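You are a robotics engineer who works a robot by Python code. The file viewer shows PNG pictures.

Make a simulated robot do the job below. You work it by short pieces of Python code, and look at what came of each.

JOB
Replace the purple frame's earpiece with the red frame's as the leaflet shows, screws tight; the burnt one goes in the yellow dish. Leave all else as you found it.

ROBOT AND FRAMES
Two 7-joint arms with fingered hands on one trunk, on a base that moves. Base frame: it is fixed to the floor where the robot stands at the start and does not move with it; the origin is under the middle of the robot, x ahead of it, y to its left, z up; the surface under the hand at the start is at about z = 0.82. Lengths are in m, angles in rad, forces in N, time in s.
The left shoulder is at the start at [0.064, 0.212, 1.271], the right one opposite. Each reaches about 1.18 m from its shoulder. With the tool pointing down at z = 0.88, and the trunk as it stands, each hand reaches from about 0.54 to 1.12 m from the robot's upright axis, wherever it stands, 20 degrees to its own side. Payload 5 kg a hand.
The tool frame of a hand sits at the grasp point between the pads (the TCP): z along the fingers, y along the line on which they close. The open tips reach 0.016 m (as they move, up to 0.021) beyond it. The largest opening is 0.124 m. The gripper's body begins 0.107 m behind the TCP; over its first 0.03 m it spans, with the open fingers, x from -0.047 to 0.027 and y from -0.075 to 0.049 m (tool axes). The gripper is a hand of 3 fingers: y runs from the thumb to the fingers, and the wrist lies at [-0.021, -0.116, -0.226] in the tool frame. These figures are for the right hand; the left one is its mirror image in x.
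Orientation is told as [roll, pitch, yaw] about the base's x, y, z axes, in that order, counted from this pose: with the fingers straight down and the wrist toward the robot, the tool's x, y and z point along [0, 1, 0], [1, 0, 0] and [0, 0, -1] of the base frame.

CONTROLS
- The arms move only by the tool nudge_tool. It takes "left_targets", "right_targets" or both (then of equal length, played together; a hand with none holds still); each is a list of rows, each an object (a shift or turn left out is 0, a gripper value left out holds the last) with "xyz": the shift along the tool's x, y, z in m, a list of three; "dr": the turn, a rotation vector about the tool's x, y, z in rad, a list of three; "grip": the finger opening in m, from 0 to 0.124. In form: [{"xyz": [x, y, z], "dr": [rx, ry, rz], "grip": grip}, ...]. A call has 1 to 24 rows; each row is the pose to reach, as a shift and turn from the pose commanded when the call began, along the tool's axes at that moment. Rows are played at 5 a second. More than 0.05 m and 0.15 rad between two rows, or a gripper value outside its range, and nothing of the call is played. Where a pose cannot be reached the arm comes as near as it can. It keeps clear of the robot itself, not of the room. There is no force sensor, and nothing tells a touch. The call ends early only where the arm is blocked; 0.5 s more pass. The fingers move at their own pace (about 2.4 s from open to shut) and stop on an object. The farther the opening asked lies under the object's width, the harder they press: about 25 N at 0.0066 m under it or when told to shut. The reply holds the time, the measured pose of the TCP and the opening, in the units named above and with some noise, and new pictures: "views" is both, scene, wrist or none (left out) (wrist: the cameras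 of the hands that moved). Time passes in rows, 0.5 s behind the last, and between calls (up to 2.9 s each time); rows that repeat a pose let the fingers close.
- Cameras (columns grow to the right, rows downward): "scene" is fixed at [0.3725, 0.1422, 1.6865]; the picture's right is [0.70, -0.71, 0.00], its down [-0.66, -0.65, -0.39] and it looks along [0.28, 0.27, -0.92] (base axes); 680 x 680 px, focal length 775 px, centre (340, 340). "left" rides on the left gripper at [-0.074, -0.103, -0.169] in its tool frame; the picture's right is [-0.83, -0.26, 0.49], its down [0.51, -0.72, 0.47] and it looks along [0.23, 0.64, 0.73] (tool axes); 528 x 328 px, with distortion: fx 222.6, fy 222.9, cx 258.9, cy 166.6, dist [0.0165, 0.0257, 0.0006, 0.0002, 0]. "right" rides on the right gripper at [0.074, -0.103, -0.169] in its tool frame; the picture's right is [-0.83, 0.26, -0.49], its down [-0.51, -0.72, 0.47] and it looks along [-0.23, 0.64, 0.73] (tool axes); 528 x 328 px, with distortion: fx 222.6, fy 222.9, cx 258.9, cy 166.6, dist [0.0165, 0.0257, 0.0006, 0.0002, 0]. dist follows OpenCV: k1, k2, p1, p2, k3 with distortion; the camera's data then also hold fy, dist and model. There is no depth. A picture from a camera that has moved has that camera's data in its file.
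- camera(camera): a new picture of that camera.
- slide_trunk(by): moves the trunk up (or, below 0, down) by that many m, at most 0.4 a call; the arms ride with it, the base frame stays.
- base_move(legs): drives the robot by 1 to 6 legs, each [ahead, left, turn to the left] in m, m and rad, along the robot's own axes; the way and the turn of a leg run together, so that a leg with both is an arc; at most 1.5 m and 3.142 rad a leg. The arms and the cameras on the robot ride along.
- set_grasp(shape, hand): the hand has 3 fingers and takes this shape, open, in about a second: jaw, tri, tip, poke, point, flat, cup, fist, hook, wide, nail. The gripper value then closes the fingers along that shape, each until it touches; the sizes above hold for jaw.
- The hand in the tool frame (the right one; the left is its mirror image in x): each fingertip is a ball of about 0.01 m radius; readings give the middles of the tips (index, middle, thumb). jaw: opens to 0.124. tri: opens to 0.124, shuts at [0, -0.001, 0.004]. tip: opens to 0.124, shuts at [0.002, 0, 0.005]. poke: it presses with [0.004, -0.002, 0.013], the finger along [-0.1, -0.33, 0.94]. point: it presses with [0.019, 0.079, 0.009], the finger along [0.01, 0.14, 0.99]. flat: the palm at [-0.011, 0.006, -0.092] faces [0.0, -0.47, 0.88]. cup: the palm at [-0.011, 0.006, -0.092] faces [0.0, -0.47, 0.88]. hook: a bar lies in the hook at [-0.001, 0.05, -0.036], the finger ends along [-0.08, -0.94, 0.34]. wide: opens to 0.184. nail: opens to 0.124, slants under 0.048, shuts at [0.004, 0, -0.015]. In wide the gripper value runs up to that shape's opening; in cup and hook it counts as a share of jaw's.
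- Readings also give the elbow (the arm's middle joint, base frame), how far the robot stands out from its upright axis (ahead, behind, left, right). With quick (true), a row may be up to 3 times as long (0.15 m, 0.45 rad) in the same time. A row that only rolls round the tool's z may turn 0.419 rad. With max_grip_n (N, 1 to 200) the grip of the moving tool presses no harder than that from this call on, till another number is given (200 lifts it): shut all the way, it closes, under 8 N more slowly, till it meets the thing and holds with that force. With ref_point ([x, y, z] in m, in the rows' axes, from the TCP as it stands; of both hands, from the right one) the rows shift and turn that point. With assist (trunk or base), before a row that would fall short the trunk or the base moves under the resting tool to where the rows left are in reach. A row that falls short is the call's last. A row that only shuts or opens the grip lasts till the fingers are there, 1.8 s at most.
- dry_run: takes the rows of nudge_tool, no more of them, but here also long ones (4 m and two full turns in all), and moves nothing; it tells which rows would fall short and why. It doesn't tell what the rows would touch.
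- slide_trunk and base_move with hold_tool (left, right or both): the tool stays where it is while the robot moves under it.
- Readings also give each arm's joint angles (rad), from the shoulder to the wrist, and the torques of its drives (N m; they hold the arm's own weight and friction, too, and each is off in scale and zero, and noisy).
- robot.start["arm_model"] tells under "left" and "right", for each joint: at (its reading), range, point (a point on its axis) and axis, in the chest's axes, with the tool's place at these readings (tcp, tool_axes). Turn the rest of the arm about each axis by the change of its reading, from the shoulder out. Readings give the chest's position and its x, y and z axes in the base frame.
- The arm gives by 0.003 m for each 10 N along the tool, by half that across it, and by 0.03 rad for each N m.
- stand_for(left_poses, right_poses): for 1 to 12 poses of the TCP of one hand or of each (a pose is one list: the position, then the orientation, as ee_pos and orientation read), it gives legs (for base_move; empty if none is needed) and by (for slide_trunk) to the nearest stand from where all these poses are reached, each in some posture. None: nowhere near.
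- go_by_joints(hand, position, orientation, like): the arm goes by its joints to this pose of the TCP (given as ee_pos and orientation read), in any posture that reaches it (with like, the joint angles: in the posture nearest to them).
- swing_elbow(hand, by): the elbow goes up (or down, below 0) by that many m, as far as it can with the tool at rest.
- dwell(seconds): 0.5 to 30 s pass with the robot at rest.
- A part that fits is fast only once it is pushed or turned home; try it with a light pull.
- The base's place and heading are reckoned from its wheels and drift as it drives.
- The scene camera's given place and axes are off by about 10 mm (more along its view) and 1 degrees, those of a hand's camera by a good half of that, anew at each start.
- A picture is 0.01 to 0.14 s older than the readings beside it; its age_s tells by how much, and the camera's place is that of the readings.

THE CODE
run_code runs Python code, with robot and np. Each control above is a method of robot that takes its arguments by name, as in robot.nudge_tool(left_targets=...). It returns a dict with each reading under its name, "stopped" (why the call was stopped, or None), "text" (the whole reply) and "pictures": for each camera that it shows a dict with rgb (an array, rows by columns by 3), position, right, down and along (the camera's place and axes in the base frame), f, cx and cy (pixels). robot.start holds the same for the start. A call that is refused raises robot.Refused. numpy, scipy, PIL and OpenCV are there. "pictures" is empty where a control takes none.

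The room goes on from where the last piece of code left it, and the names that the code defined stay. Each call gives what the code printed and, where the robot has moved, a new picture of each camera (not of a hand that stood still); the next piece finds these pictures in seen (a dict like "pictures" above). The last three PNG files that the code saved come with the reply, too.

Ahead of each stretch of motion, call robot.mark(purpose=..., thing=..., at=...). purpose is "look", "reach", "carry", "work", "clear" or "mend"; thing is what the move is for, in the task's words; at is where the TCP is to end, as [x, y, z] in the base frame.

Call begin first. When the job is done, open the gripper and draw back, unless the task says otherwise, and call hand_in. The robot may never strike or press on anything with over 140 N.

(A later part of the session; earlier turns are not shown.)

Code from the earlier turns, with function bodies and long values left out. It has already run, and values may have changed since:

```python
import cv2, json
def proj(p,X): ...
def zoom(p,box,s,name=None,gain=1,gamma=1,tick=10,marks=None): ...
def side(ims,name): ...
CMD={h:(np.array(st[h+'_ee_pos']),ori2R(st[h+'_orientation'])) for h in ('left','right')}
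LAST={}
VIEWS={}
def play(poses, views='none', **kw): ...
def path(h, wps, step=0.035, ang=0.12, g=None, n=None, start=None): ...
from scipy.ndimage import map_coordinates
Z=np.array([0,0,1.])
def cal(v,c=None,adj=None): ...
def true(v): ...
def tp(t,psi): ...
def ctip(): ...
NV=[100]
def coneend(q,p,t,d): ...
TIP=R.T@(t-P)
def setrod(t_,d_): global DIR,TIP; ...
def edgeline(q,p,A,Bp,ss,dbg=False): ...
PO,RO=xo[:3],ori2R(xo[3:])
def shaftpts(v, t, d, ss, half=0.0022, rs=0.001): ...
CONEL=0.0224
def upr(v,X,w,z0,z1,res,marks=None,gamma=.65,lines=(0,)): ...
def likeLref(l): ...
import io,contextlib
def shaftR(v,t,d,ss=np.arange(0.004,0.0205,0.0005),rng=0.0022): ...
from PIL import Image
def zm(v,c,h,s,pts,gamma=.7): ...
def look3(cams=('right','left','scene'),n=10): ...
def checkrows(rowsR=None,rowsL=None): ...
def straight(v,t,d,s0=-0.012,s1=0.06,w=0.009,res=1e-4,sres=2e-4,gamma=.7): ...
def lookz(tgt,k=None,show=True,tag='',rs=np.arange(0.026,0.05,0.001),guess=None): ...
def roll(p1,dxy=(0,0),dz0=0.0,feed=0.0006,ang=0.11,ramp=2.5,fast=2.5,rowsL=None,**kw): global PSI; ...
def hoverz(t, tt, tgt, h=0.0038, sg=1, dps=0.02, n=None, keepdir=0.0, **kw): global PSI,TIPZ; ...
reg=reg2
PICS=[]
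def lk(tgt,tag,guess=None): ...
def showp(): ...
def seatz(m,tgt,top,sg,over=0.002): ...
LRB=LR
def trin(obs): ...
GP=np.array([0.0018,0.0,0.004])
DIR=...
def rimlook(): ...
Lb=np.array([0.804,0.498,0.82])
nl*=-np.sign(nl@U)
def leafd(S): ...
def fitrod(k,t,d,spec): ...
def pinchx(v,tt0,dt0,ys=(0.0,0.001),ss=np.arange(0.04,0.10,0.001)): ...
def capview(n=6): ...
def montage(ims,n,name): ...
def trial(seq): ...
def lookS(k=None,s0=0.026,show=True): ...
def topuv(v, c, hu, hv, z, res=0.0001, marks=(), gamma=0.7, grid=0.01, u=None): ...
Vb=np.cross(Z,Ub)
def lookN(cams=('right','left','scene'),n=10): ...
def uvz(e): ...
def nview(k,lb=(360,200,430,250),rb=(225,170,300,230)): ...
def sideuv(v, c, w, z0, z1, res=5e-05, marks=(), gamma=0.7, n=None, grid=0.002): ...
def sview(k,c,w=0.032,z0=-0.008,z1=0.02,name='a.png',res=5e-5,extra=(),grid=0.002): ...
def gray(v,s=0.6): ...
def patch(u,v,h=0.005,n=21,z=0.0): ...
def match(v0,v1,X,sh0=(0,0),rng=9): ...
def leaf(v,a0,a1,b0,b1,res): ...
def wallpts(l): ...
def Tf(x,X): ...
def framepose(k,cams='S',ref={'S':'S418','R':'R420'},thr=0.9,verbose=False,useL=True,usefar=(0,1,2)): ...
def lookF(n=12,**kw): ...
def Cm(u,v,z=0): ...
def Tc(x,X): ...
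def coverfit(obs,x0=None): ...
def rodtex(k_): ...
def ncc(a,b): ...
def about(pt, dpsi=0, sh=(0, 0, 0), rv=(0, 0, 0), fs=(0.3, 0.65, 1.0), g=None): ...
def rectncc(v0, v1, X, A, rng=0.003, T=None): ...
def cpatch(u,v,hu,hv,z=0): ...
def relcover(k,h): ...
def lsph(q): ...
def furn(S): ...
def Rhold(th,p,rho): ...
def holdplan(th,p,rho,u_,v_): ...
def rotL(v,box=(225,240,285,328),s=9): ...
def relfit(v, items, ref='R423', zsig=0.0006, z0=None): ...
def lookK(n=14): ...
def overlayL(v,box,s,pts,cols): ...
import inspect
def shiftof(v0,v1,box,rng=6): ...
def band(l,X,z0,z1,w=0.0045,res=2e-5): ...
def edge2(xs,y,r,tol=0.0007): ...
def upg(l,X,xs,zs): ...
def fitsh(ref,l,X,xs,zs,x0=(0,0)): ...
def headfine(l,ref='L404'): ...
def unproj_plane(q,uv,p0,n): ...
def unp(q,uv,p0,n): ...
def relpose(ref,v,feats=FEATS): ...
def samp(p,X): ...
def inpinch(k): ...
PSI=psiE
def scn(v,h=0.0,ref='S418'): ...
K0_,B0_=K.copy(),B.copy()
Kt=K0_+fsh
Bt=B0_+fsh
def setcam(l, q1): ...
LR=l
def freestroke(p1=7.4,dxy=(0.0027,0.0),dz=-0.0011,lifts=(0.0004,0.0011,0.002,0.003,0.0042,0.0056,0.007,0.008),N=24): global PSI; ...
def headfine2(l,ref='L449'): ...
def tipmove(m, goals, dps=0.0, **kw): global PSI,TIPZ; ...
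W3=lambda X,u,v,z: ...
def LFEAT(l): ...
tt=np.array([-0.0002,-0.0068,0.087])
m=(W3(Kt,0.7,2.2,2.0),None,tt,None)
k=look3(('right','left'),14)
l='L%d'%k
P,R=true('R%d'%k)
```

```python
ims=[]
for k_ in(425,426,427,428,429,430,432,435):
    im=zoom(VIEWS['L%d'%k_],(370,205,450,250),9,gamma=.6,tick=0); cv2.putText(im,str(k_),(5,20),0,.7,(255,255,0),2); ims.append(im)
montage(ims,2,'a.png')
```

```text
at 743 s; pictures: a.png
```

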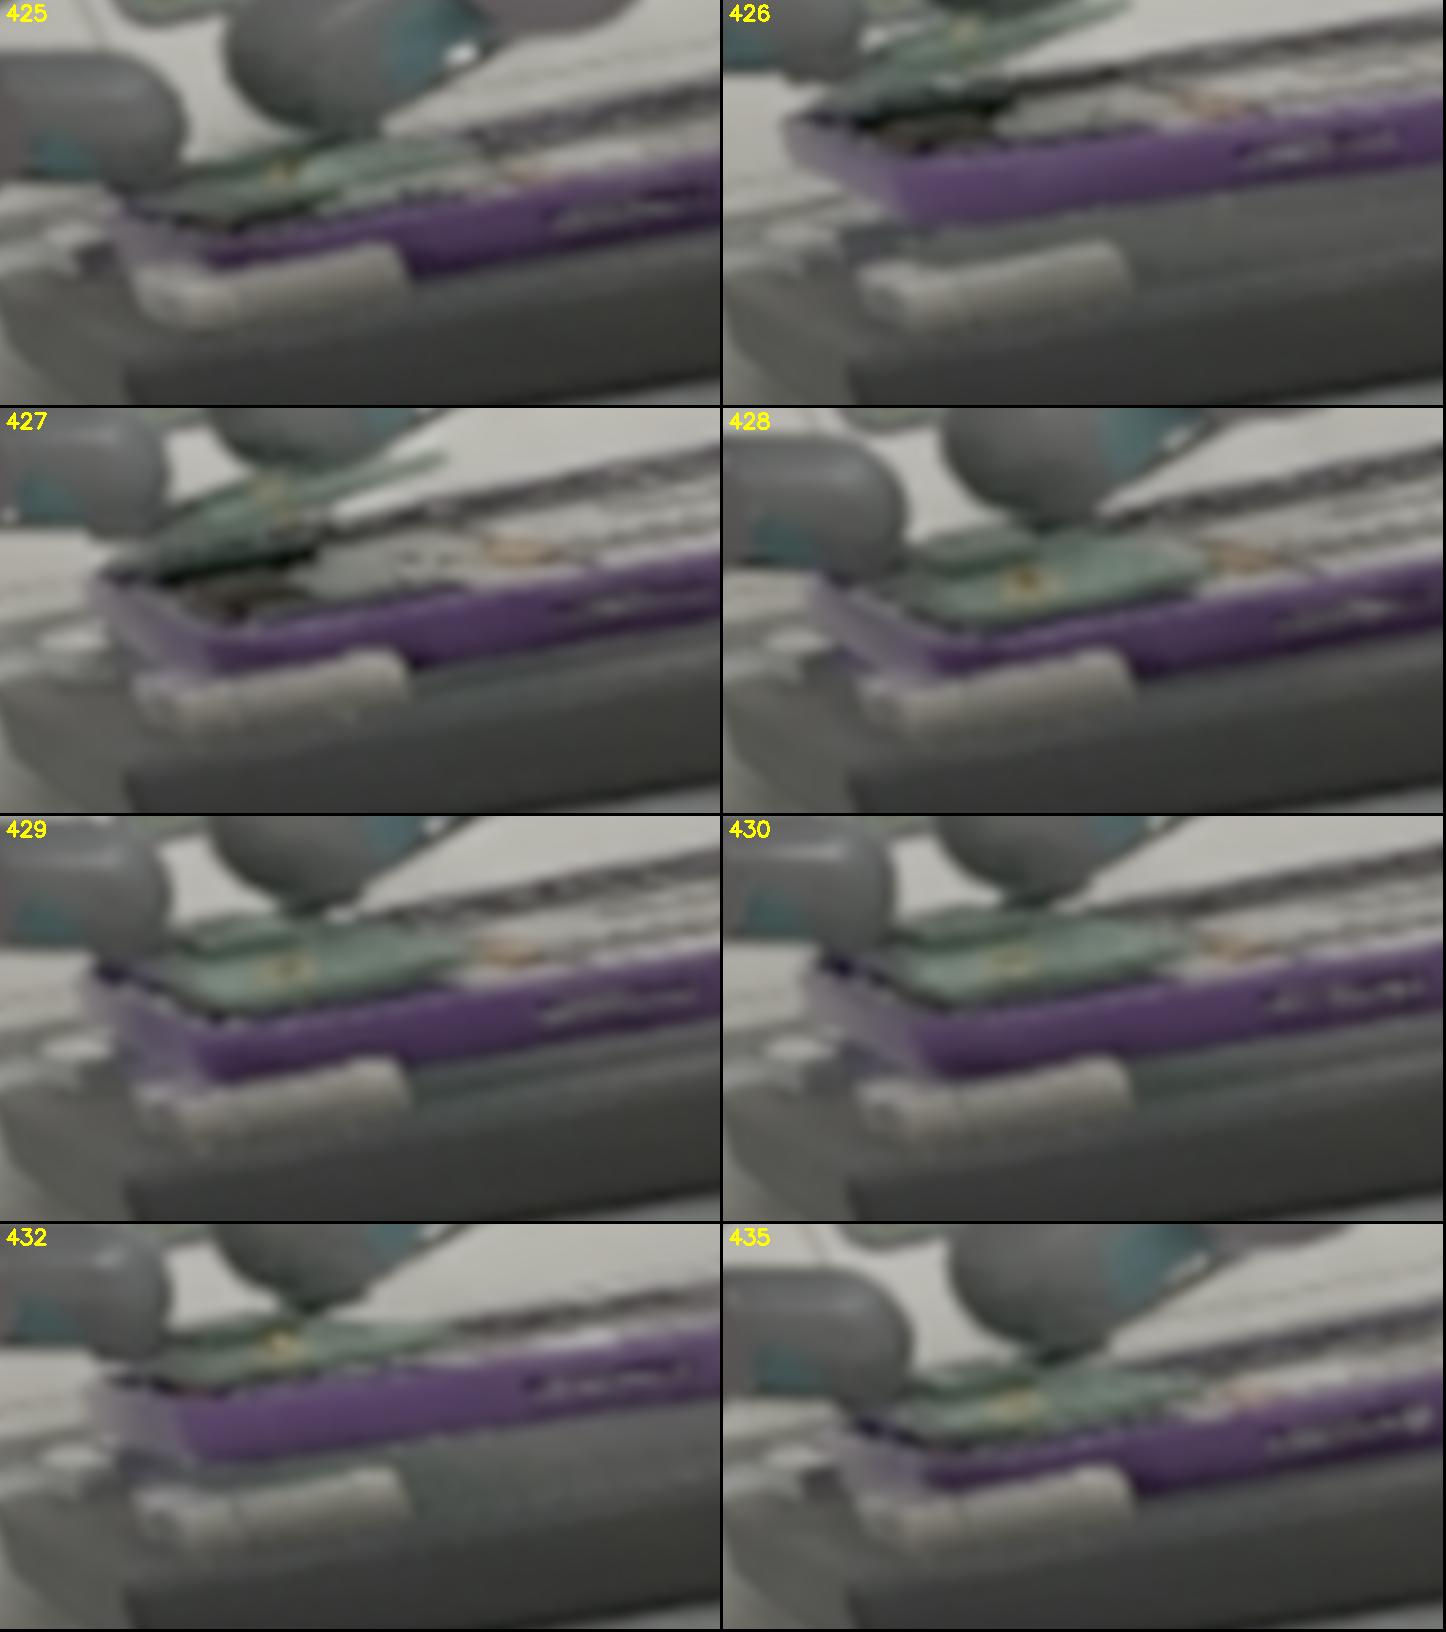

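```python
robot.mark(purpose='mend',thing='black screw',at=[float(x) for x in tp(W3(Kt,0,0,4.5),PSI)[0]])
m=(W3(Kt,-1.9,0.3,2.2),None,tt,None)
tipmove(m,[W3(Kt,-2.4,0.3,3.6),W3(Kt,-2.0,0.2,5.2),W3(Kt,-1.5,0,5.2)],dps=-0.015)
TIPZ=tt+np.array([0.002,0.001,0]); t,d,tt,dt=lookz(Kt); m=(t,d,tt,dt); print(uvz(t-Kt)); headfine2('L%d'%(NV[0]+100))
```

```text
459 t 744.0 psi 7.36 8 rms 0.10 [-0.1  1.6 -2.3  0.4  0.1  2.9] 
  tip-tgt [-2.66  1.72  5.76] lean [-0.095  0.019] tip in tool [ 6.4 -6.7 87.1] at pinch [1.3 0.8] true-cmd [ 1.7 -1.5 -2.6] gap 0.0023
[-2.93  1.19  5.76]
L459 head [0.04 0.01] ring [-0.   -0.01] frame [-0.06  0.03] 0.992 0.944 0.993
at 744 s; pictures: scene, a.png
```

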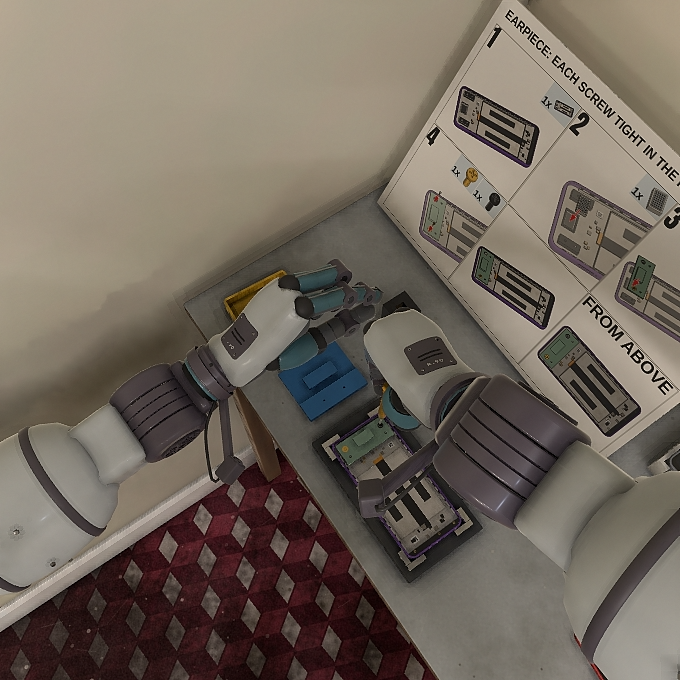

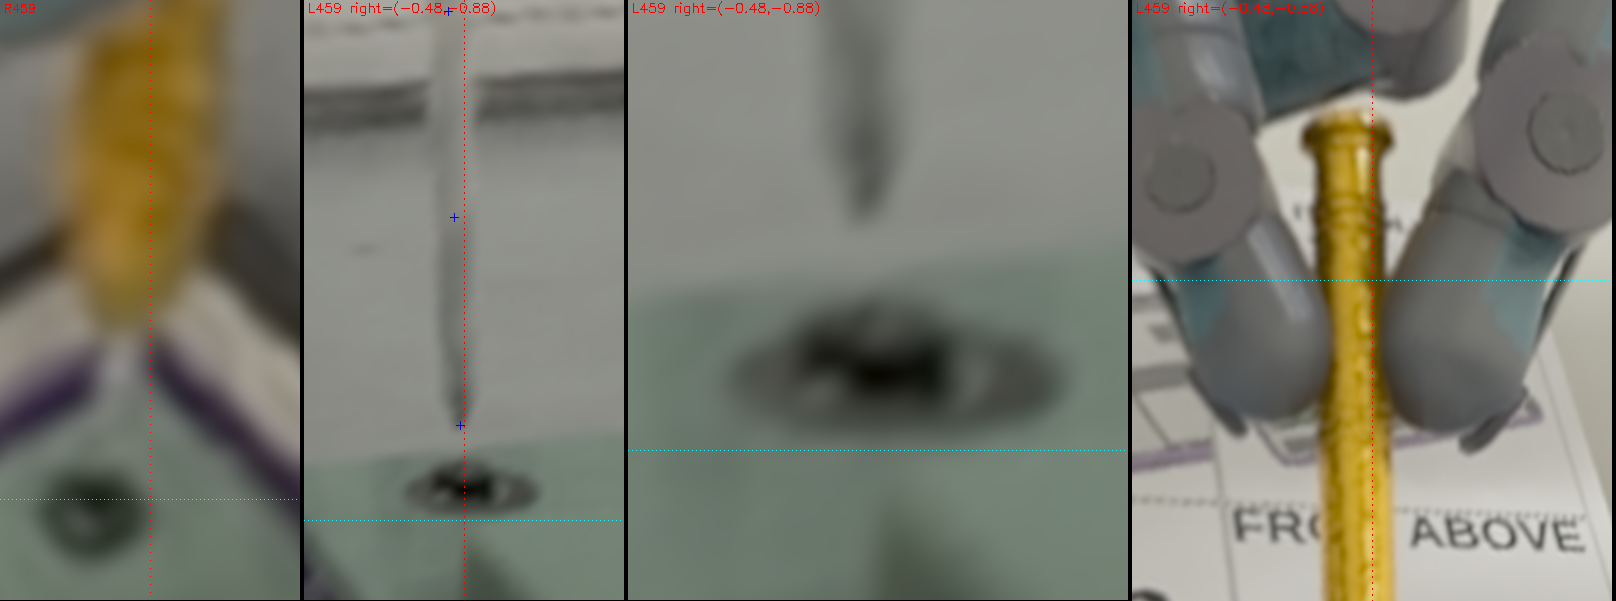

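```python
GP2=np.array([0.0017,0.0005,0.004])
def coneR(v,t,d,ss=np.arange(0.0255,0.040,0.0005),w=0.011):
    q=cal(v); n=np.cross(-d,t-q['position']); n/=np.linalg.norm(n); f=(np.clip(VIEWS[v]['fl'],0,255)/255)**2.2; x=np.arange(-w,w,1e-4)
    uv=proj(q,t-ss[:,None,None]*d+x[None,:,None]*n); C=np.stack([map_coordinates(f[...,c],[uv[...,1],uv[...,0]],order=1,mode='nearest') for c in range(3)],-1)
    c=np.minimum(C[...,0]-1.6*C[...,2],2.2*(C[...,0]-C[...,1])+0.3*C[...,0]); top=np.percentile(c,90,axis=1)[:,None]; W=np.clip(c/top,0.1,0.55)-0.1
    m=(W*x).sum(1)/W.sum(1); return np.median(m),ss.mean(),n,m.std()
def rodfit(r,l,t,d,verbose=False):
    P,R=true(r); G=P+R@GP2; qr,ql=cal(r),cal(l)
    for it in range(3):
        p2=edgeline(ql,VIEWS[l],t,t-d,np.arange(0.026,0.056,0.001))
        if it:
            S,n=shaftpts(l,t,d,np.arange(0.004,0.021,0.001)); ok=S[:,2]>0.4*np.median(S[:,2]); m=np.median(S[ok,1]); ok&=np.abs(S[:,1]-m)<0.0003; m=S[ok,1].mean(); sm=S[ok,0].mean()
            X0=t-sm*d+m*n; X1=t-0.045*d; X1=X1-p2[0]*(p2[0]@X1-p2[1]); nn=np.cross(X0-ql['position'],X1-ql['position']); nn/=np.linalg.norm(nn); p2=(nn,nn@ql['position'])
        m,s,n,sd=coneR(r,t,d); X=t-s*d+m*n; nn=np.cross(X-qr['position'],G-qr['position']); nn/=np.linalg.norm(nn); p1=(nn,nn@qr['position'])
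        dn=np.cross(p1[0],p2[0]); dn/=np.linalg.norm(dn); dn*=np.sign(dn@d); t=np.linalg.solve(np.array([p1[0],p2[0],d]),[p1[1],p2[1],d@t]); d=dn
        t=t-(coneend(ql,VIEWS[l],t,d)-CONEL)*d
    m_,s_,n_=shaftR(r,t,d,ss=np.arange(0.005,0.0175,0.0005),rng=0.0012)
    if verbose: print('   sd %.2f shaft %.2f score %.2f'%(sd*1e3,m_*1e3,s_),end=' ')
    if s_>0.25 and abs(m_)<0.0008:
        v_=t-ql['position']; v_-=d*(v_@d); v_/=np.linalg.norm(v_); k_=v_@n_
        if abs(k_)>0.3:
            top_=t-d*((t-G)@d); mid=t-0.011*d+v_*0.6*m_/k_; d=(mid-top_)/np.linalg.norm(mid-top_); t=mid+0.011*d; t=t-(coneend(ql,VIEWS[l],t,d)-CONEL)*d
    return t,d
ims=[]
for k_ in range(449,460):
    r_,l_='R%d'%k_,'L%d'%k_; P,R=true(r_); t=P+R@np.array([0.001,-0.006,0.087]); d=t-(P+R@GP2); d/=np.linalg.norm(d)
    if l_!=LR: likeLref(l_)
    t,d=rodfit(r_,l_,t,d,True); print(k_,uvz(t-Kt),'tool',np.round(R.T@(t-P)*1e3,1),np.round(d[:2],3))
    ims.append(straight(r_,t,d,s0=-0.012,s1=0.045,w=0.007,res=1e-4,sres=2e-4))
side(ims,'a.png')
```

```text
sd 0.31 shaft -0.57 score 0.14 449 [4.17 0.19 8.51] tool [ 0.9 -5.4 87.6] [0.009 0.003]
   sd 0.35 shaft -0.80 score 0.18 450 [-0.66 -0.25  5.35] tool [ 1.  -5.1 87.8] [-0.003  0.001]
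   sd 0.24 shaft -0.90 score 0.26 451 [ 2.86 -1.25  3.52] tool [ 0.9 -5.  87.5] [ 0.018 -0.01 ]
   sd 0.29 shaft -0.65 score 0.14 452 [0.84 1.28 4.77] tool [ 0.9 -5.1 87.4] [ 0.009 -0.   ]
   sd 0.21 shaft -0.92 score 0.18 453 [ 1.56 -0.21  2.43] tool [ 1.3 -5.2 87.9] [0.014 0.002]
   sd 0.27 shaft 0.46 score 0.26 454 [ 0.37 -1.55  7.84] tool [ 0.9 -6.8 86.9] [-0.032 -0.017]
   sd 0.14 shaft -0.00 score 0.11 455 [-1.22  4.28  2.09] tool [-0.3 -5.9 88.9] [-0.031 -0.023]
   sd 0.08 shaft 0.02 score 0.22 456 [-3.89 -0.04  3.03] tool [ 2.  -8.7 86.5] [-0.041 -0.024]
   sd 0.09 shaft -0.41 score 0.22 457 [-0.63  2.58  2.26] tool [ 1.8 -6.9 87.6] [-0.044 -0.011]
   sd 0.07 shaft -0.45 score 0.27 458 [-1.88  0.04  3.  ] tool [ 3.9 -8.1 87.4] [-0.063 -0.01 ]
   sd 0.03 shaft -0.18 score 0.19 459 [-0.73  0.49  5.38] tool [ 4.  -6.8 87.5] [-0.068  0.004]
at 744 s; pictures: a.png
```

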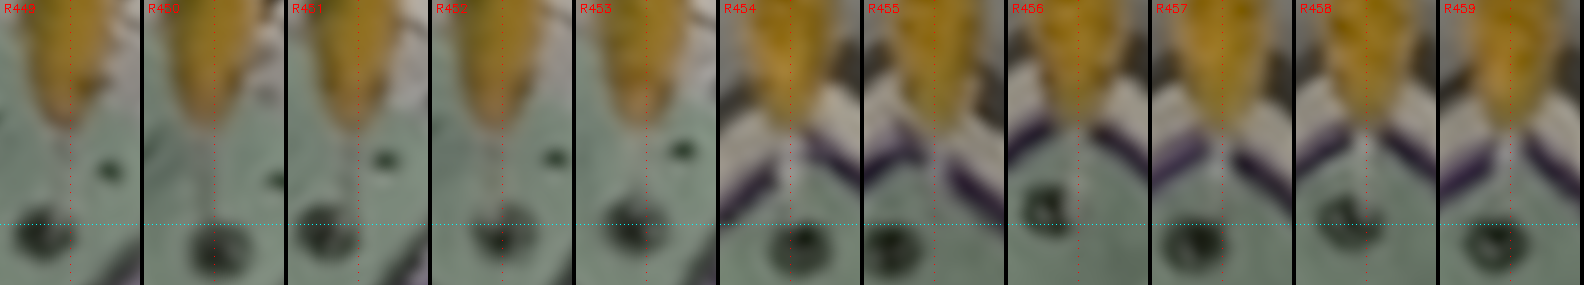

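```python
src=inspect.getsource(rodfit).replace("s_>0.25 and abs(m_)<0.0008","s_>0.12 and abs(m_)<0.00105"); exec(src)
def lookz(tgt,k=None,show=True,tag='',rs=None,guess=None):
    if k is None: k=look3(('right','left'),10)
    r,l='R%d'%k,'L%d'%k
    with contextlib.redirect_stdout(io.StringIO()) as f_: reg(r)
    if l!=LR: likeLref(l)
    P,R=true(r); G=P+R@GP2
    t0=P+R@TIPZ if guess is None else guess; d0=(t0-G)/np.linalg.norm(t0-G)
    t,d=rodfit(r,l,t0,d0); tt,dt=R.T@(t-P),R.T@d; g=tt+dt*(GP[2]-tt[2])/dt[2]
    print(tag,k,'t',LAST['t'],'psi %.2f'%PSI,f_.getvalue().strip()[-42:],'\n  tip-tgt',np.round((t-tgt)*1e3,2),'lean',np.round(d[:2],3),'tip in tool',np.round(tt*1e3,1),'at pinch',np.round(g[:2]*1e3,1),'true-cmd',np.round((P-CMD['right'][0])*1e3,1),'gap',LAST['right_finger_gap'])
    if show:
        M=np.array([t-s*d for s in(0,0.01,0.02)])
        side([straight(r,t,d,res=6e-5,sres=1.2e-4),upr(l,tgt,0.008,-0.004,0.026,5e-5,M),upr(l,tgt,0.005,-0.003,0.009,2e-5,None,lines=())],'a.png')
    return t,d,tt,dt
TIPZ=np.array([0.004,-0.0068,0.0875]); m=lookz(Kt,k=459,show=False)
robot.mark(purpose='reach',thing='black screw',at=[float(x) for x in tp(Kt+[0,0,0.0024],PSI)[0]])
PICS.clear(); hoverz(m[0],m[2],Kt,0.0046,-1); m=lk(Kt,'hover'); m=seatz(m,Kt,0.0024,-1); showp(); headfine2('L%d'%(NV[0]+100))
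```

```text
459 t 744.0 psi 7.36 8 rms 0.10 [-0.1  1.6 -2.3  0.4  0.1  2.9] 
  tip-tgt [-0.49  0.54  5.42] lean [-0.066  0.003] tip in tool [ 3.9 -6.8 87.4] at pinch [1.5 0.8] true-cmd [ 1.7 -1.5 -2.6] gap 0.0023
hover  460 t745 psi 7.32 tip [-0.1  1.1  5.3] tool [ 4.7 -7.1 86.6] pinch [1.7 0.5] bias [ 2.1 -0.2 -2.7] lean [-0.017  0.   ] el 1.29 q6 0.69
land   461 t746 psi 7.26 tip [ 0.1 -0.8  2.8] tool [ 3.9 -7.2 86.8] pinch [1.4 1. ] bias [ 1.6 -0.6 -0. ] lean [-0.017 -0.009] el 1.28 q6 0.74
L461 head [ 0.07 -0.14] ring [-0.07 -0.01] frame [-0.01  0.06] 0.962 0.952 0.992
at 746 s; pictures: scene, right, a.png
```

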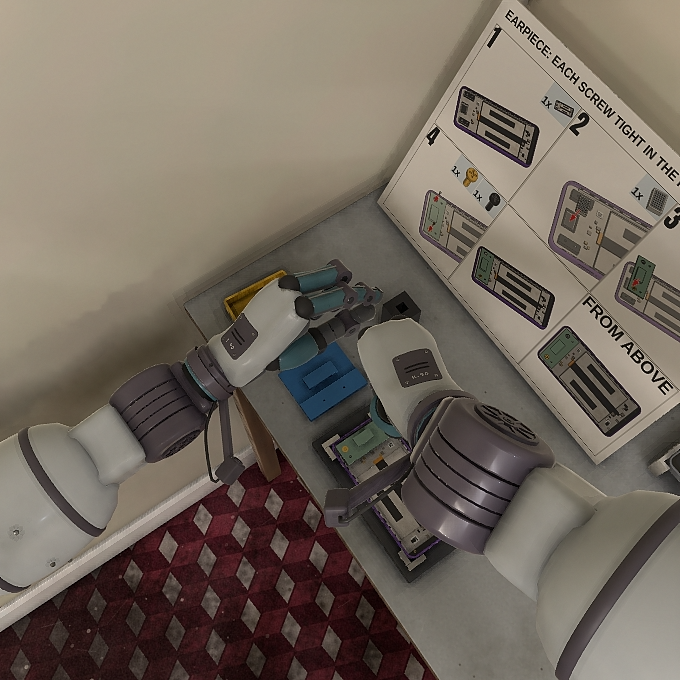

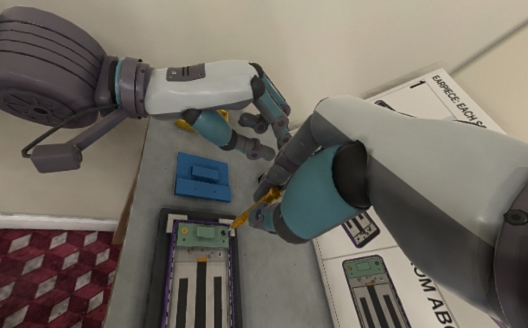

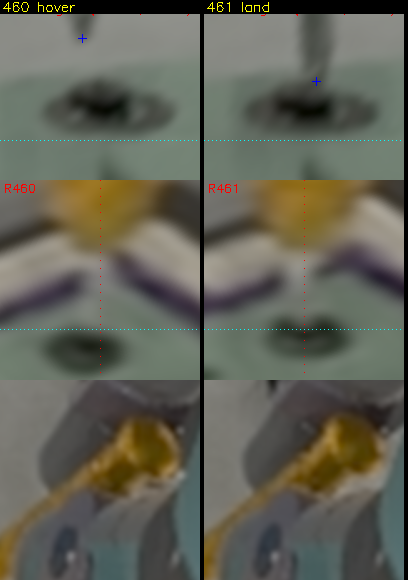

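```python
robot.mark(purpose='mend',thing='black screw',at=[float(x) for x in tp(Kt+[0,0,0.0024],1.9)[0]])
PICS.clear(); setrod((m[2]+TIP)/2,DIR); TIPZ=TIP.copy()
roll(4.55,dxy=(-0.0016,0.0007),dz0=-0.0002,feed=0.0,ang=0.12,fast=1.2); m=lk(Kt,'turn',Kt+[0,0,0.0024]); headfine2('L%d'%(NV[0]+100)); showp()
```

```text
Traceback (most recent call last):
  File "code485", line 3, in <module>
    roll(4.55,dxy=(-0.0016,0.0007),dz0=-0.0002,feed=0.0,ang=0.12,fast=1.2); m=lk(Kt,'turn',Kt+[0,0,0.0024]); headfine2('L%d'%(NV[0]+100)); showp()
    ~~~~^^^^^^^^^^^^^^^^^^^^^^^^^^^^^^^^^^^^^^^^^^^^^^^^^^^^^^^^^^^^^^^^^^
  File "code307", line 5, in roll
    p0=PSI; c0=ctip(); N=int(np.ceil(abs(p1-p0)/ang+ramp-1)); i=np.arange(1,N+1); w=np.minimum(1,np.minimum(i/ramp,(N+1-i)/ramp)); f=np.cumsum(w)/w.sum(); assert N<=24,N
                                                                                                                                                                  ^^^^^
AssertionError: 25
at 746 s; pictures: none, as the robot has not moved
```

```python
roll(4.55,dxy=(-0.0016,0.0007),dz0=-0.0002,feed=0.0,ang=0.128,fast=1.2); m=lk(Kt,'turn',Kt+[0,0,0.0024]); headfine2('L%d'%(NV[0]+100)); showp()
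```

```text
turn   462 t751 psi 4.55 tip [0.6 0.  2.4] tool [ 4.9 -7.8 86.3] pinch [ 2.2 -0.4] bias [ 3.4 -1.3 -0.7] lean [0.006 0.006] el 1.27 q6 2.02
L462 head [-0.12 -0.19] ring [-0.21 -0.1 ] frame [ 0.03 -0.01] 0.977 0.918 0.994
at 751 s; pictures: scene, right, a.png
```

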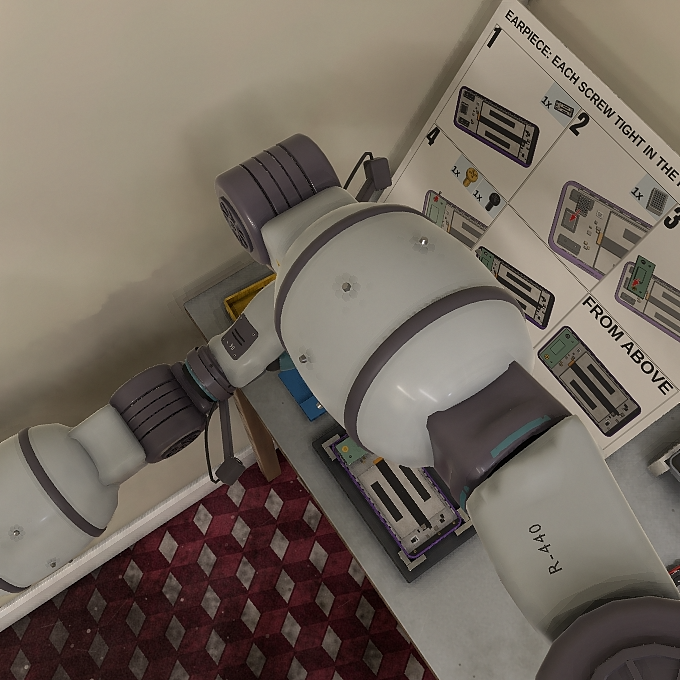

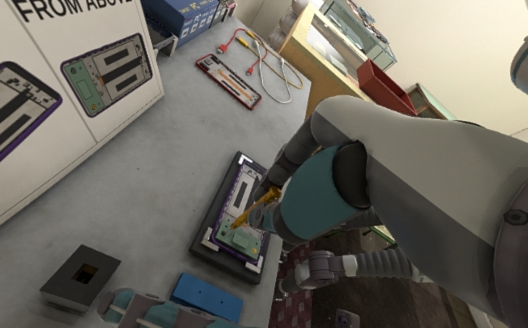

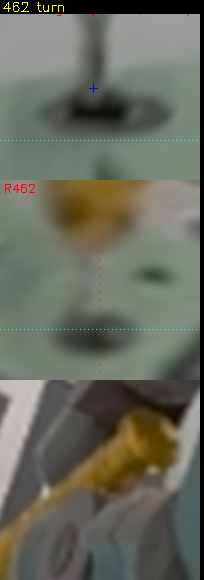

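```python
print(LAST['t'],PSI,NV[0]+100)
if abs(PSI-4.55)<1e-6:
    PICS.clear(); setrod((m[2]+TIP)/2,DIR); TIPZ=TIP.copy()
    roll(1.88,dxy=(0.0019,0.0),dz0=-0.0005,feed=0.0001,ang=0.128,fast=1.2); m=lk(Kt,'turn',Kt+[0,0,0.0024]); headfine2('L%d'%(NV[0]+100)); showp()
    side([upr(v,Kt,0.006,-0.002,0.006,2.5e-5,None,lines=()) for v in('L461','L462','L%d'%(NV[0]+100))],'b.png')
```

```text
750.8 4.55 462
turn   463 t756 psi 1.88 tip [0.3 2.  2.4] tool [ 3.  -5.2 85.8] pinch [ 2.7 -1. ] bias [ 0.7 -1.6 -0.4] lean [0.008 0.035] el 1.23 q6 0.82
L463 head [-0.23 -0.65] ring [-0.3  -0.17] frame [-0.01  0.06] 0.815 0.935 0.993
at 756 s; pictures: scene, right, a.png, b.png
```

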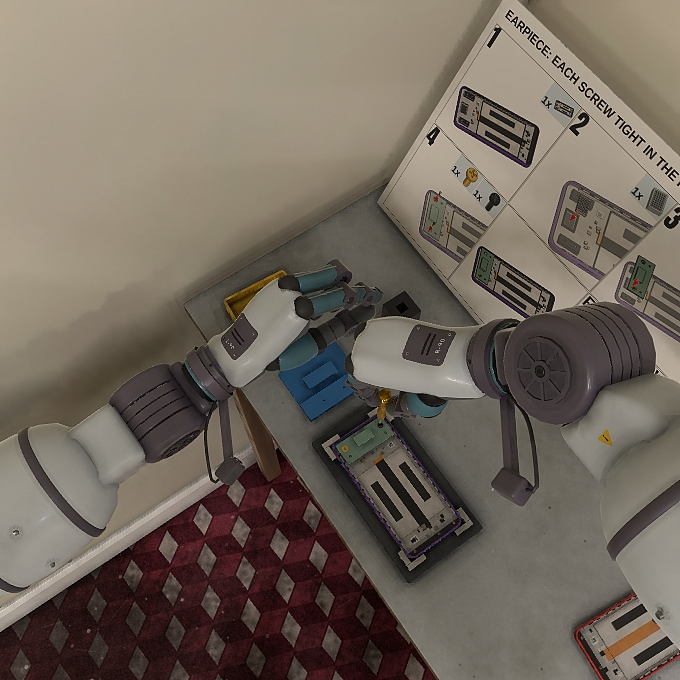

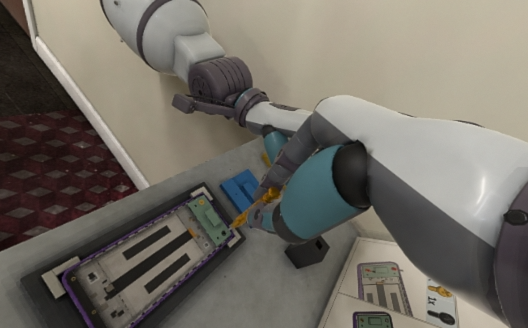

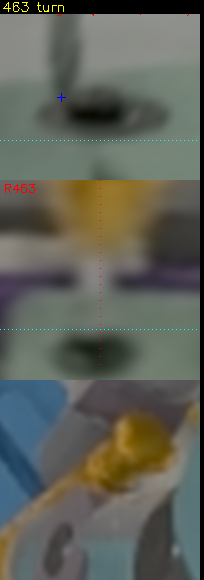

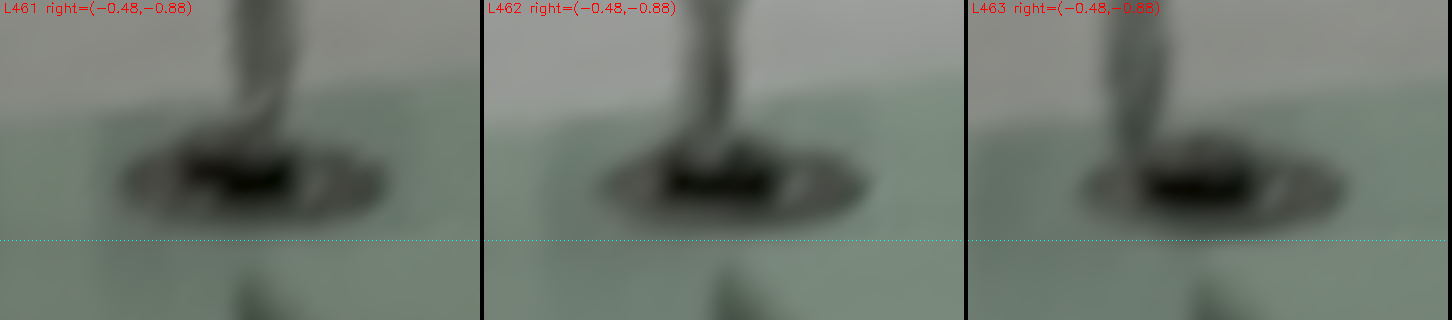

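```python
PICS.clear(); t=m[0]
tipmove(m,[t+[0,0,0.0028],t+[0,-0.0008,0.0046],t+[-0.0002,-0.0012,0.0046]],dps=0.0); m=lk(Kt,'lift'); headfine2('L%d'%(NV[0]+100)); k1=NV[0]+100
m=seatz(m,Kt,0.0022,1); showp(); headfine2('L%d'%(NV[0]+100))
side([upr(v,Kt,0.006,-0.002,0.006,2.5e-5,None,lines=()) for v in('L460','L%d'%k1,'L%d'%(NV[0]+100))],'b.png')
```

```text
lift   464 t756 psi 1.88 tip [-0.1  0.7  2.9] tool [ 3.8 -5.1 87.4] pinch [ 2.3 -0.5] bias [ 1.3 -1.8 -3. ] lean [-0.003  0.027] el 1.23 q6 0.82
L464 head [-0.07 -0.12] ring [-0.16 -0.03] frame [-0.04  0.03] 0.968 0.910 0.990
land   465 t758 psi 1.93 tip [ 0.1 -0.6  2.7] tool [ 4.3 -6.4 85.9] pinch [ 2.6 -0.8] bias [ 1.4 -1.  -1.8] lean [0.    0.018] el 1.22 q6 0.86
L465 head [ 0.03 -0.31] ring [-0.12  0.01] frame [-0.05  0.06] 0.931 0.956 0.991
at 757 s; pictures: scene, right, a.png, b.png
```

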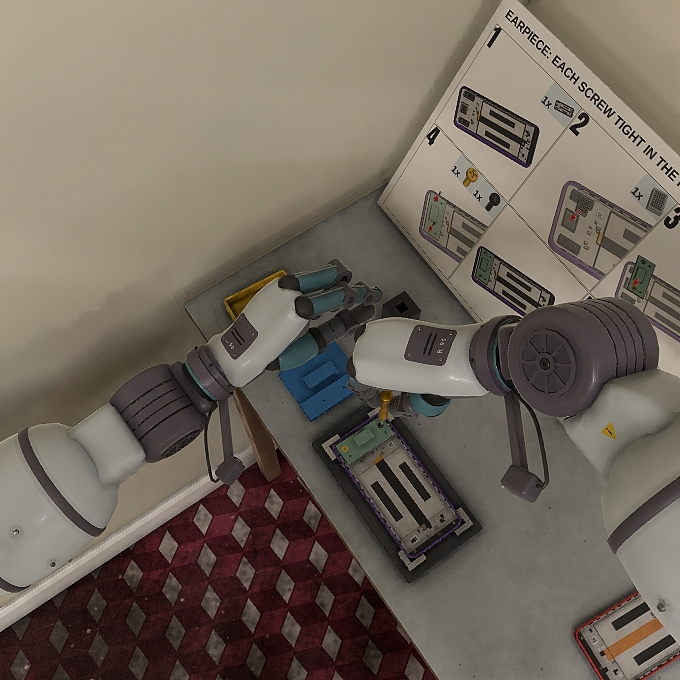

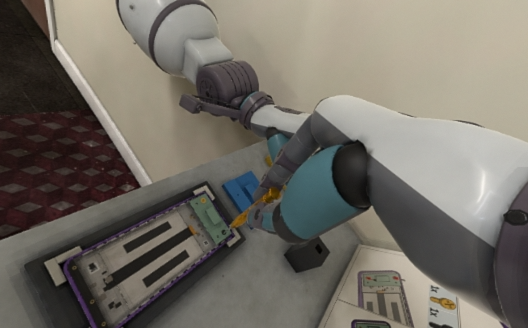

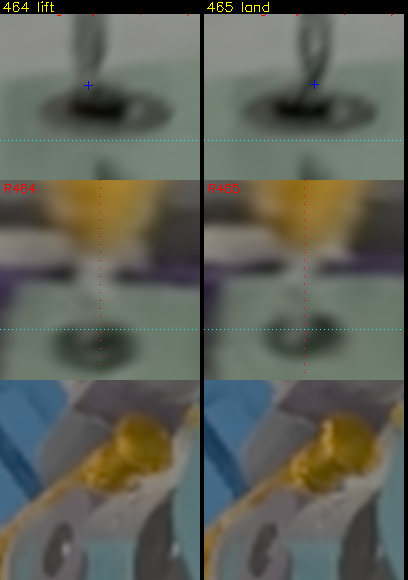

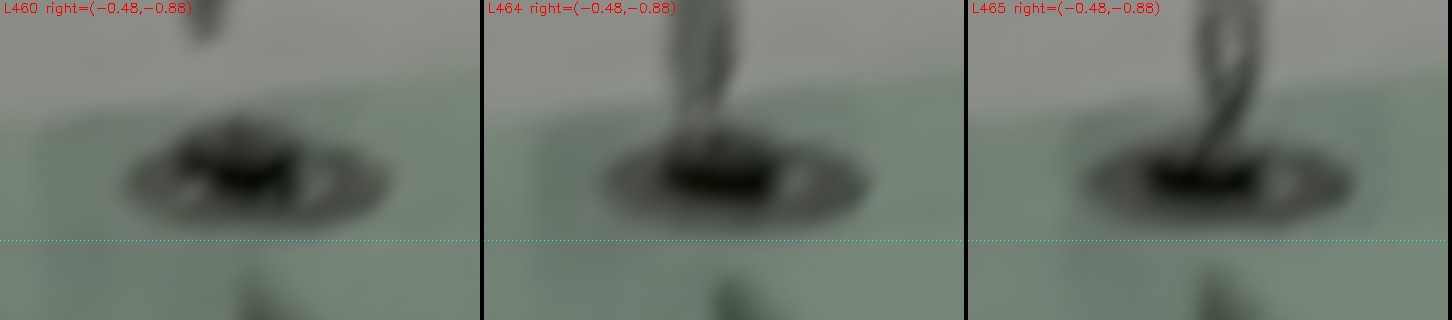

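```python
robot.mark(purpose='mend',thing='black screw',at=[float(x) for x in tp(Kt+[0,0,0.0024],7.2)[0]])
PICS.clear(); setrod((m[2]+TIP)/2,DIR); TIPZ=TIP.copy()
roll(4.55,dxy=(-0.0018,0.0002),dz0=-0.0008,feed=0.0,ang=0.128,fast=1.2); m=lk(Kt,'turn',Kt+[0,0,0.0024]); headfine2('L%d'%(NV[0]+100)); showp()
side([upr(v,Kt,0.006,-0.002,0.006,2.5e-5,None,lines=()) for v in('L465','L%d'%(NV[0]+100))],'b.png')
```

```text
turn   466 t762 psi 4.55 tip [0.8 0.8 2.8] tool [ 4.3 -6.5 88.4] pinch [ 2.3 -0.4] bias [ 3.7 -1.1  1.6] lean [-0.004 -0.011] el 1.27 q6 2.01
L466 head [-0.21 -0.26] ring [-0.18 -0.11] frame [-0.04  0.04] 0.931 0.964 0.992
at 762 s; pictures: scene, right, a.png, b.png
```

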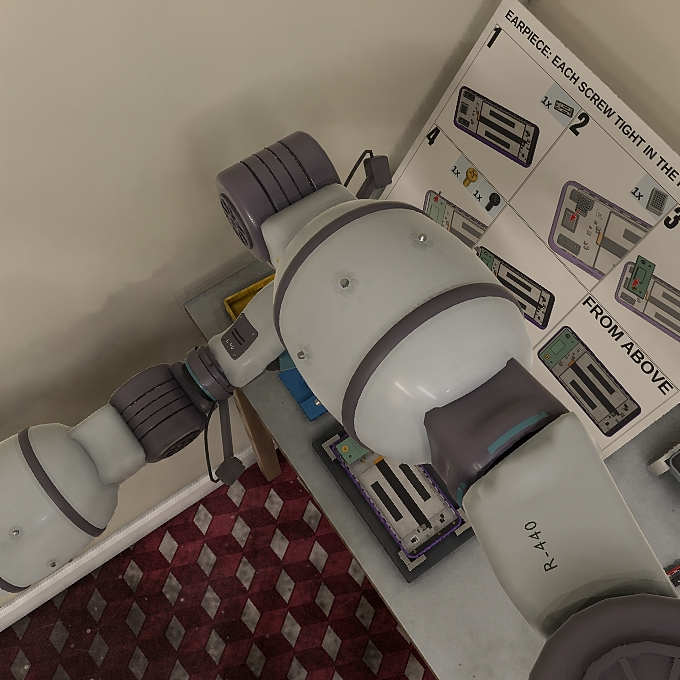

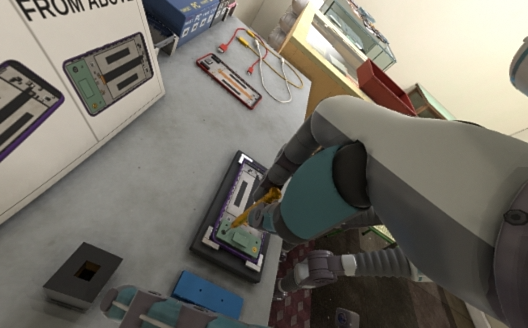

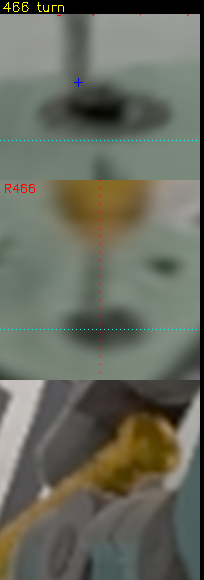

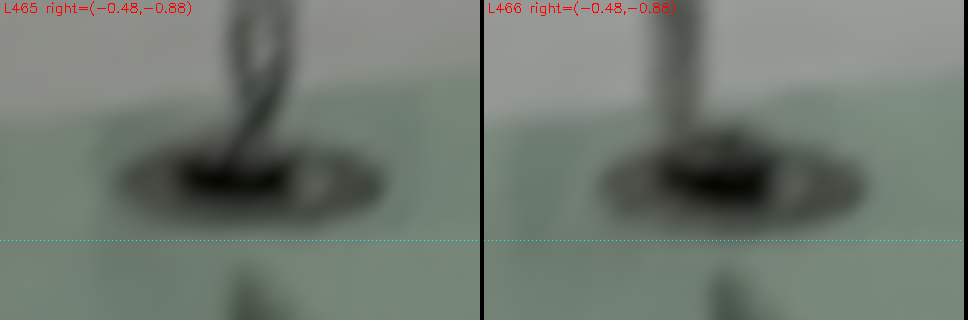

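```python
PICS.clear()
r=freestroke(p1=7.35,dxy=(0.0011,-0.0009),dz=0.0,lifts=(0.0006,0.0016,0.003,0.0046,0.0062,0.007)); m=lk(Kt,'lift'); headfine2('L%d'%(NV[0]+100)); showp()
side([upr(v,Kt,0.006,-0.002,0.006,2.5e-5,None,lines=()) for v in('L460','L%d'%(NV[0]+100))],'b.png')
```

```text
lift   467 t767 psi 7.35 tip [-1.  -1.5  6.2] tool [ 3.6 -6.2 87.7] pinch [1.5 0.8] bias [ 0.8 -1.4 -2.8] lean [-0.004 -0.   ] el 1.28 q6 0.70
L467 head [0.32 0.01] ring [-0.3  -0.07] frame [-0.01  0.03] 0.967 0.969 0.988
at 767 s; pictures: scene, right, a.png, b.png
```

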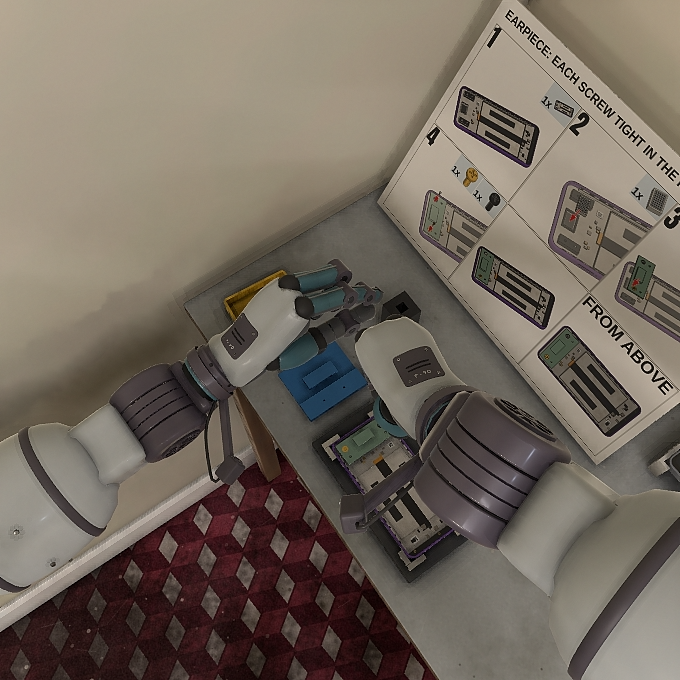

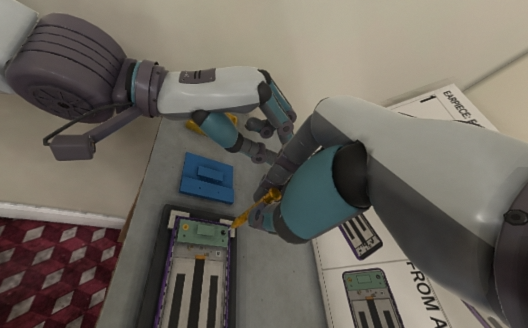

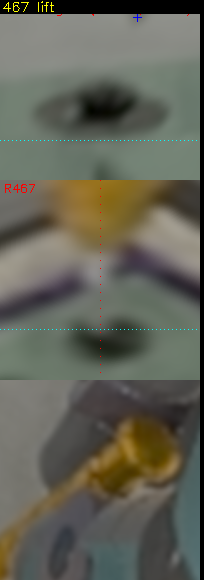

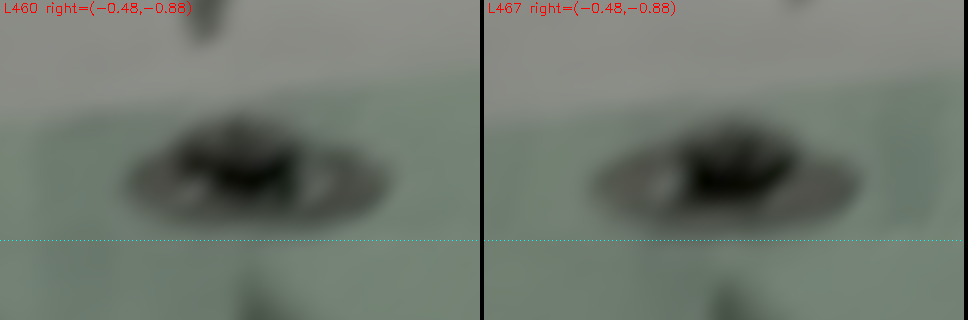

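```python
print(LRB, np.round(VIEWS[LRB]['log']['left_ee_pos'],4))
setrod(m[2],DIR); TIPZ=TIP.copy(); c0=ctip(); bias=m[0]-c0; g=Bt+[0,0,0.0075]-np.array([0.001,-0.0012,-0.0027]); n=7; rows=[]
for i in range(1,n+1):
    x=i/n; e=x*x*(3-2*x); p=c0+(g-c0)*e+[0,0,0.007*np.sin(np.pi*min(1,x*1.05))**0.7 if x<0.95 else 0]; rows.append(tp(p,PSI-0.012*i))
rowsL=path('left',[(PO+[-0.0012,0,0],RO)],n=n)
if checkrows(rows,rowsL)>0.015:
    robot.mark(purpose='reach',thing='brass screw',at=[float(x) for x in rows[-1][0]])
    r=play({'right':rows,'left':rowsL}); PSI-=0.012*n
    k=look3(('right','left'),16); l='L%d'%k
    Image.fromarray(np.vstack([zoom(VIEWS[v],(380,268,528,328),8,gamma=.6,tick=10) for v in('L340',l)])).save('a.png')
```

```text
L312 [0.6231 0.3868 0.9009]
hands 0.046 room R [0.197 0.314 0.117] L [0.048 0.586 0.03 ] err 0.000 0.000 end R [ 2.03  0.23 -1.83  1.91 -2.27  0.85 -2.13  1.26] L [0.16 0.6  0.06 1.93 0.41 0.21 0.41 0.88]
at 769 s; pictures: scene, right, left, a.png
```

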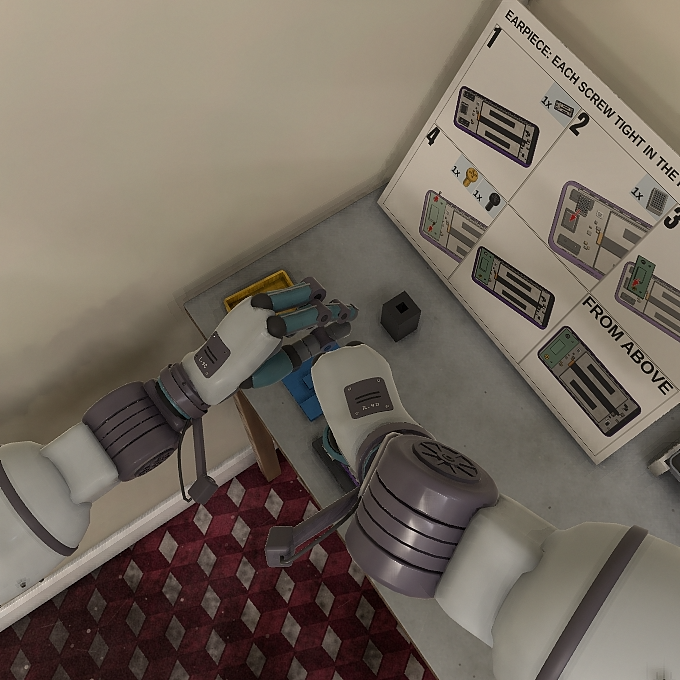

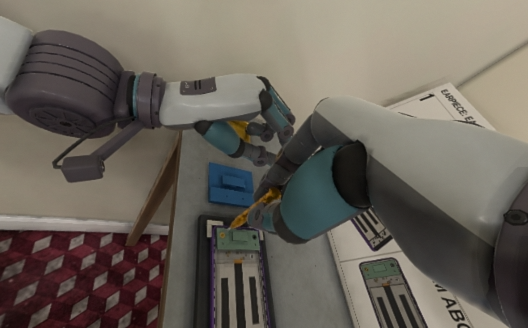

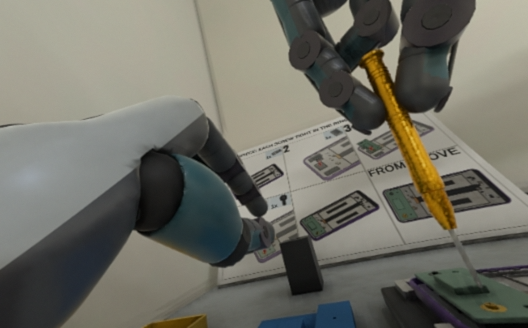

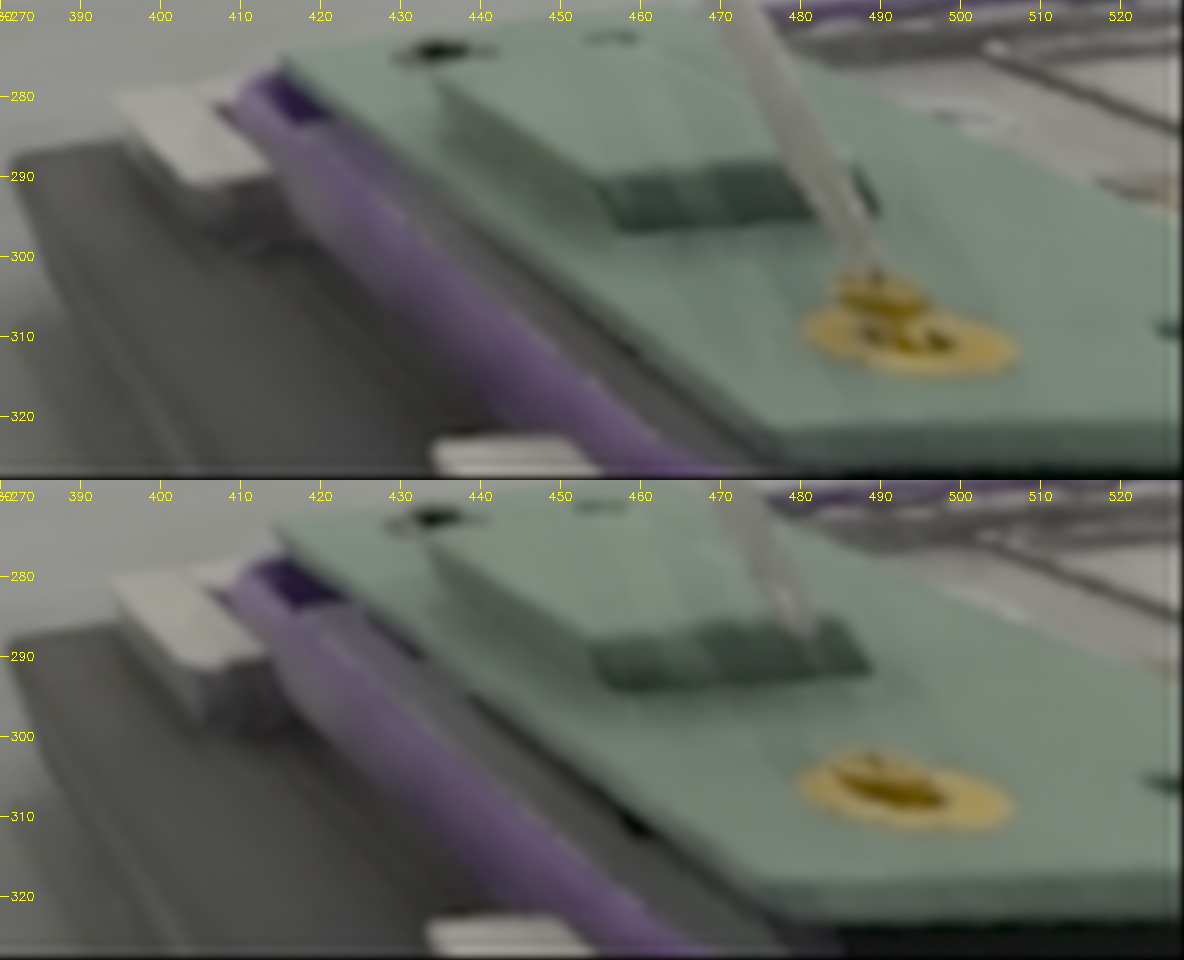

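```python
FEATB=[((300,215,330,243),Lb,nl),((345,188,380,215),Lb,nl),((305,147,340,178),Lb,nl),((262,140,290,172),Lb,nl),((462,172,505,205),Lb,nl),((385,188,408,222),Lb,nl),
 ((284,282,300,300),np.array([0,0,0.82]),Z),((314,280,330,297),np.array([0,0,0.82]),Z),((376,282,390,300),np.array([0,0,0.8327]),Z),((390,276,404,290),np.array([0,0,0.837]),Z),((428,318,446,327),np.array([0,0,0.837]),Z),((312,298,356,320),np.array([0,0,0.828]),Z)]
l='L468'; q0=cal('L340'); q1=relpose('L340',l,FEATB)
for nm,box,z in(('frame corner',(408,276,417,286),0.8397),('wall',(432,300,448,316),0.8397),('ring L',(477,306,486,314),0.8417),('ring R',(499,306,510,317),0.8417),('head',(483,300,497,306),0.8445)):
    c=np.array([box[0]+box[2],box[1]+box[3]])/2; X=unp(q0,c,np.array([0,0,z]),Z); s,cc=shiftof('L340',l,box); d=c+s-proj(q1,X); J=np.array([proj(q1,X+e*1e-3)-proj(q1,X) for e in(Vb,Z)]).T
    print('  ',nm,cc,np.round(d,2),'V,z',np.round(np.linalg.solve(J,d),2))
VIEWS[l]['cx'],VIEWS[l]['cy']=VIEWS['L340']['cx'],VIEWS['L340']['cy']; setcam(l,q1)
side([upr('L339',B0_,0.005,-0.002,0.005,2e-5,None,lines=(-0.0015,0,0.0015)),upr(l,Bt,0.005,-0.002,0.005,2e-5,None,lines=(-0.0015,0,0.0015)),upr(l,Kt,0.005,-0.002,0.005,2e-5,None,lines=(-0.0015,0,0.0015))],'a.png')
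```

```text
L468 12 rms 0.077 [-0.2   0.33 -0.47 -2.94 -3.02 -2.83]
   frame corner 0.986 [0.06 0.27] V,z [ 0.03 -0.14]
   wall 0.959 [1.97 2.12] V,z [-0.36 -0.83]
   ring L 0.909 [-0.1  -2.71] V,z [-0.41  0.87]
   ring R 0.929 [ 0.08 -3.03] V,z [-0.51  0.92]
   head 0.893 [0.77 0.22] V,z [-0.19 -0.08]
res 0.000 [ 2.9  0.8  0.6 -0.4  0.9 -0.8]
at 769 s; pictures: a.png
```

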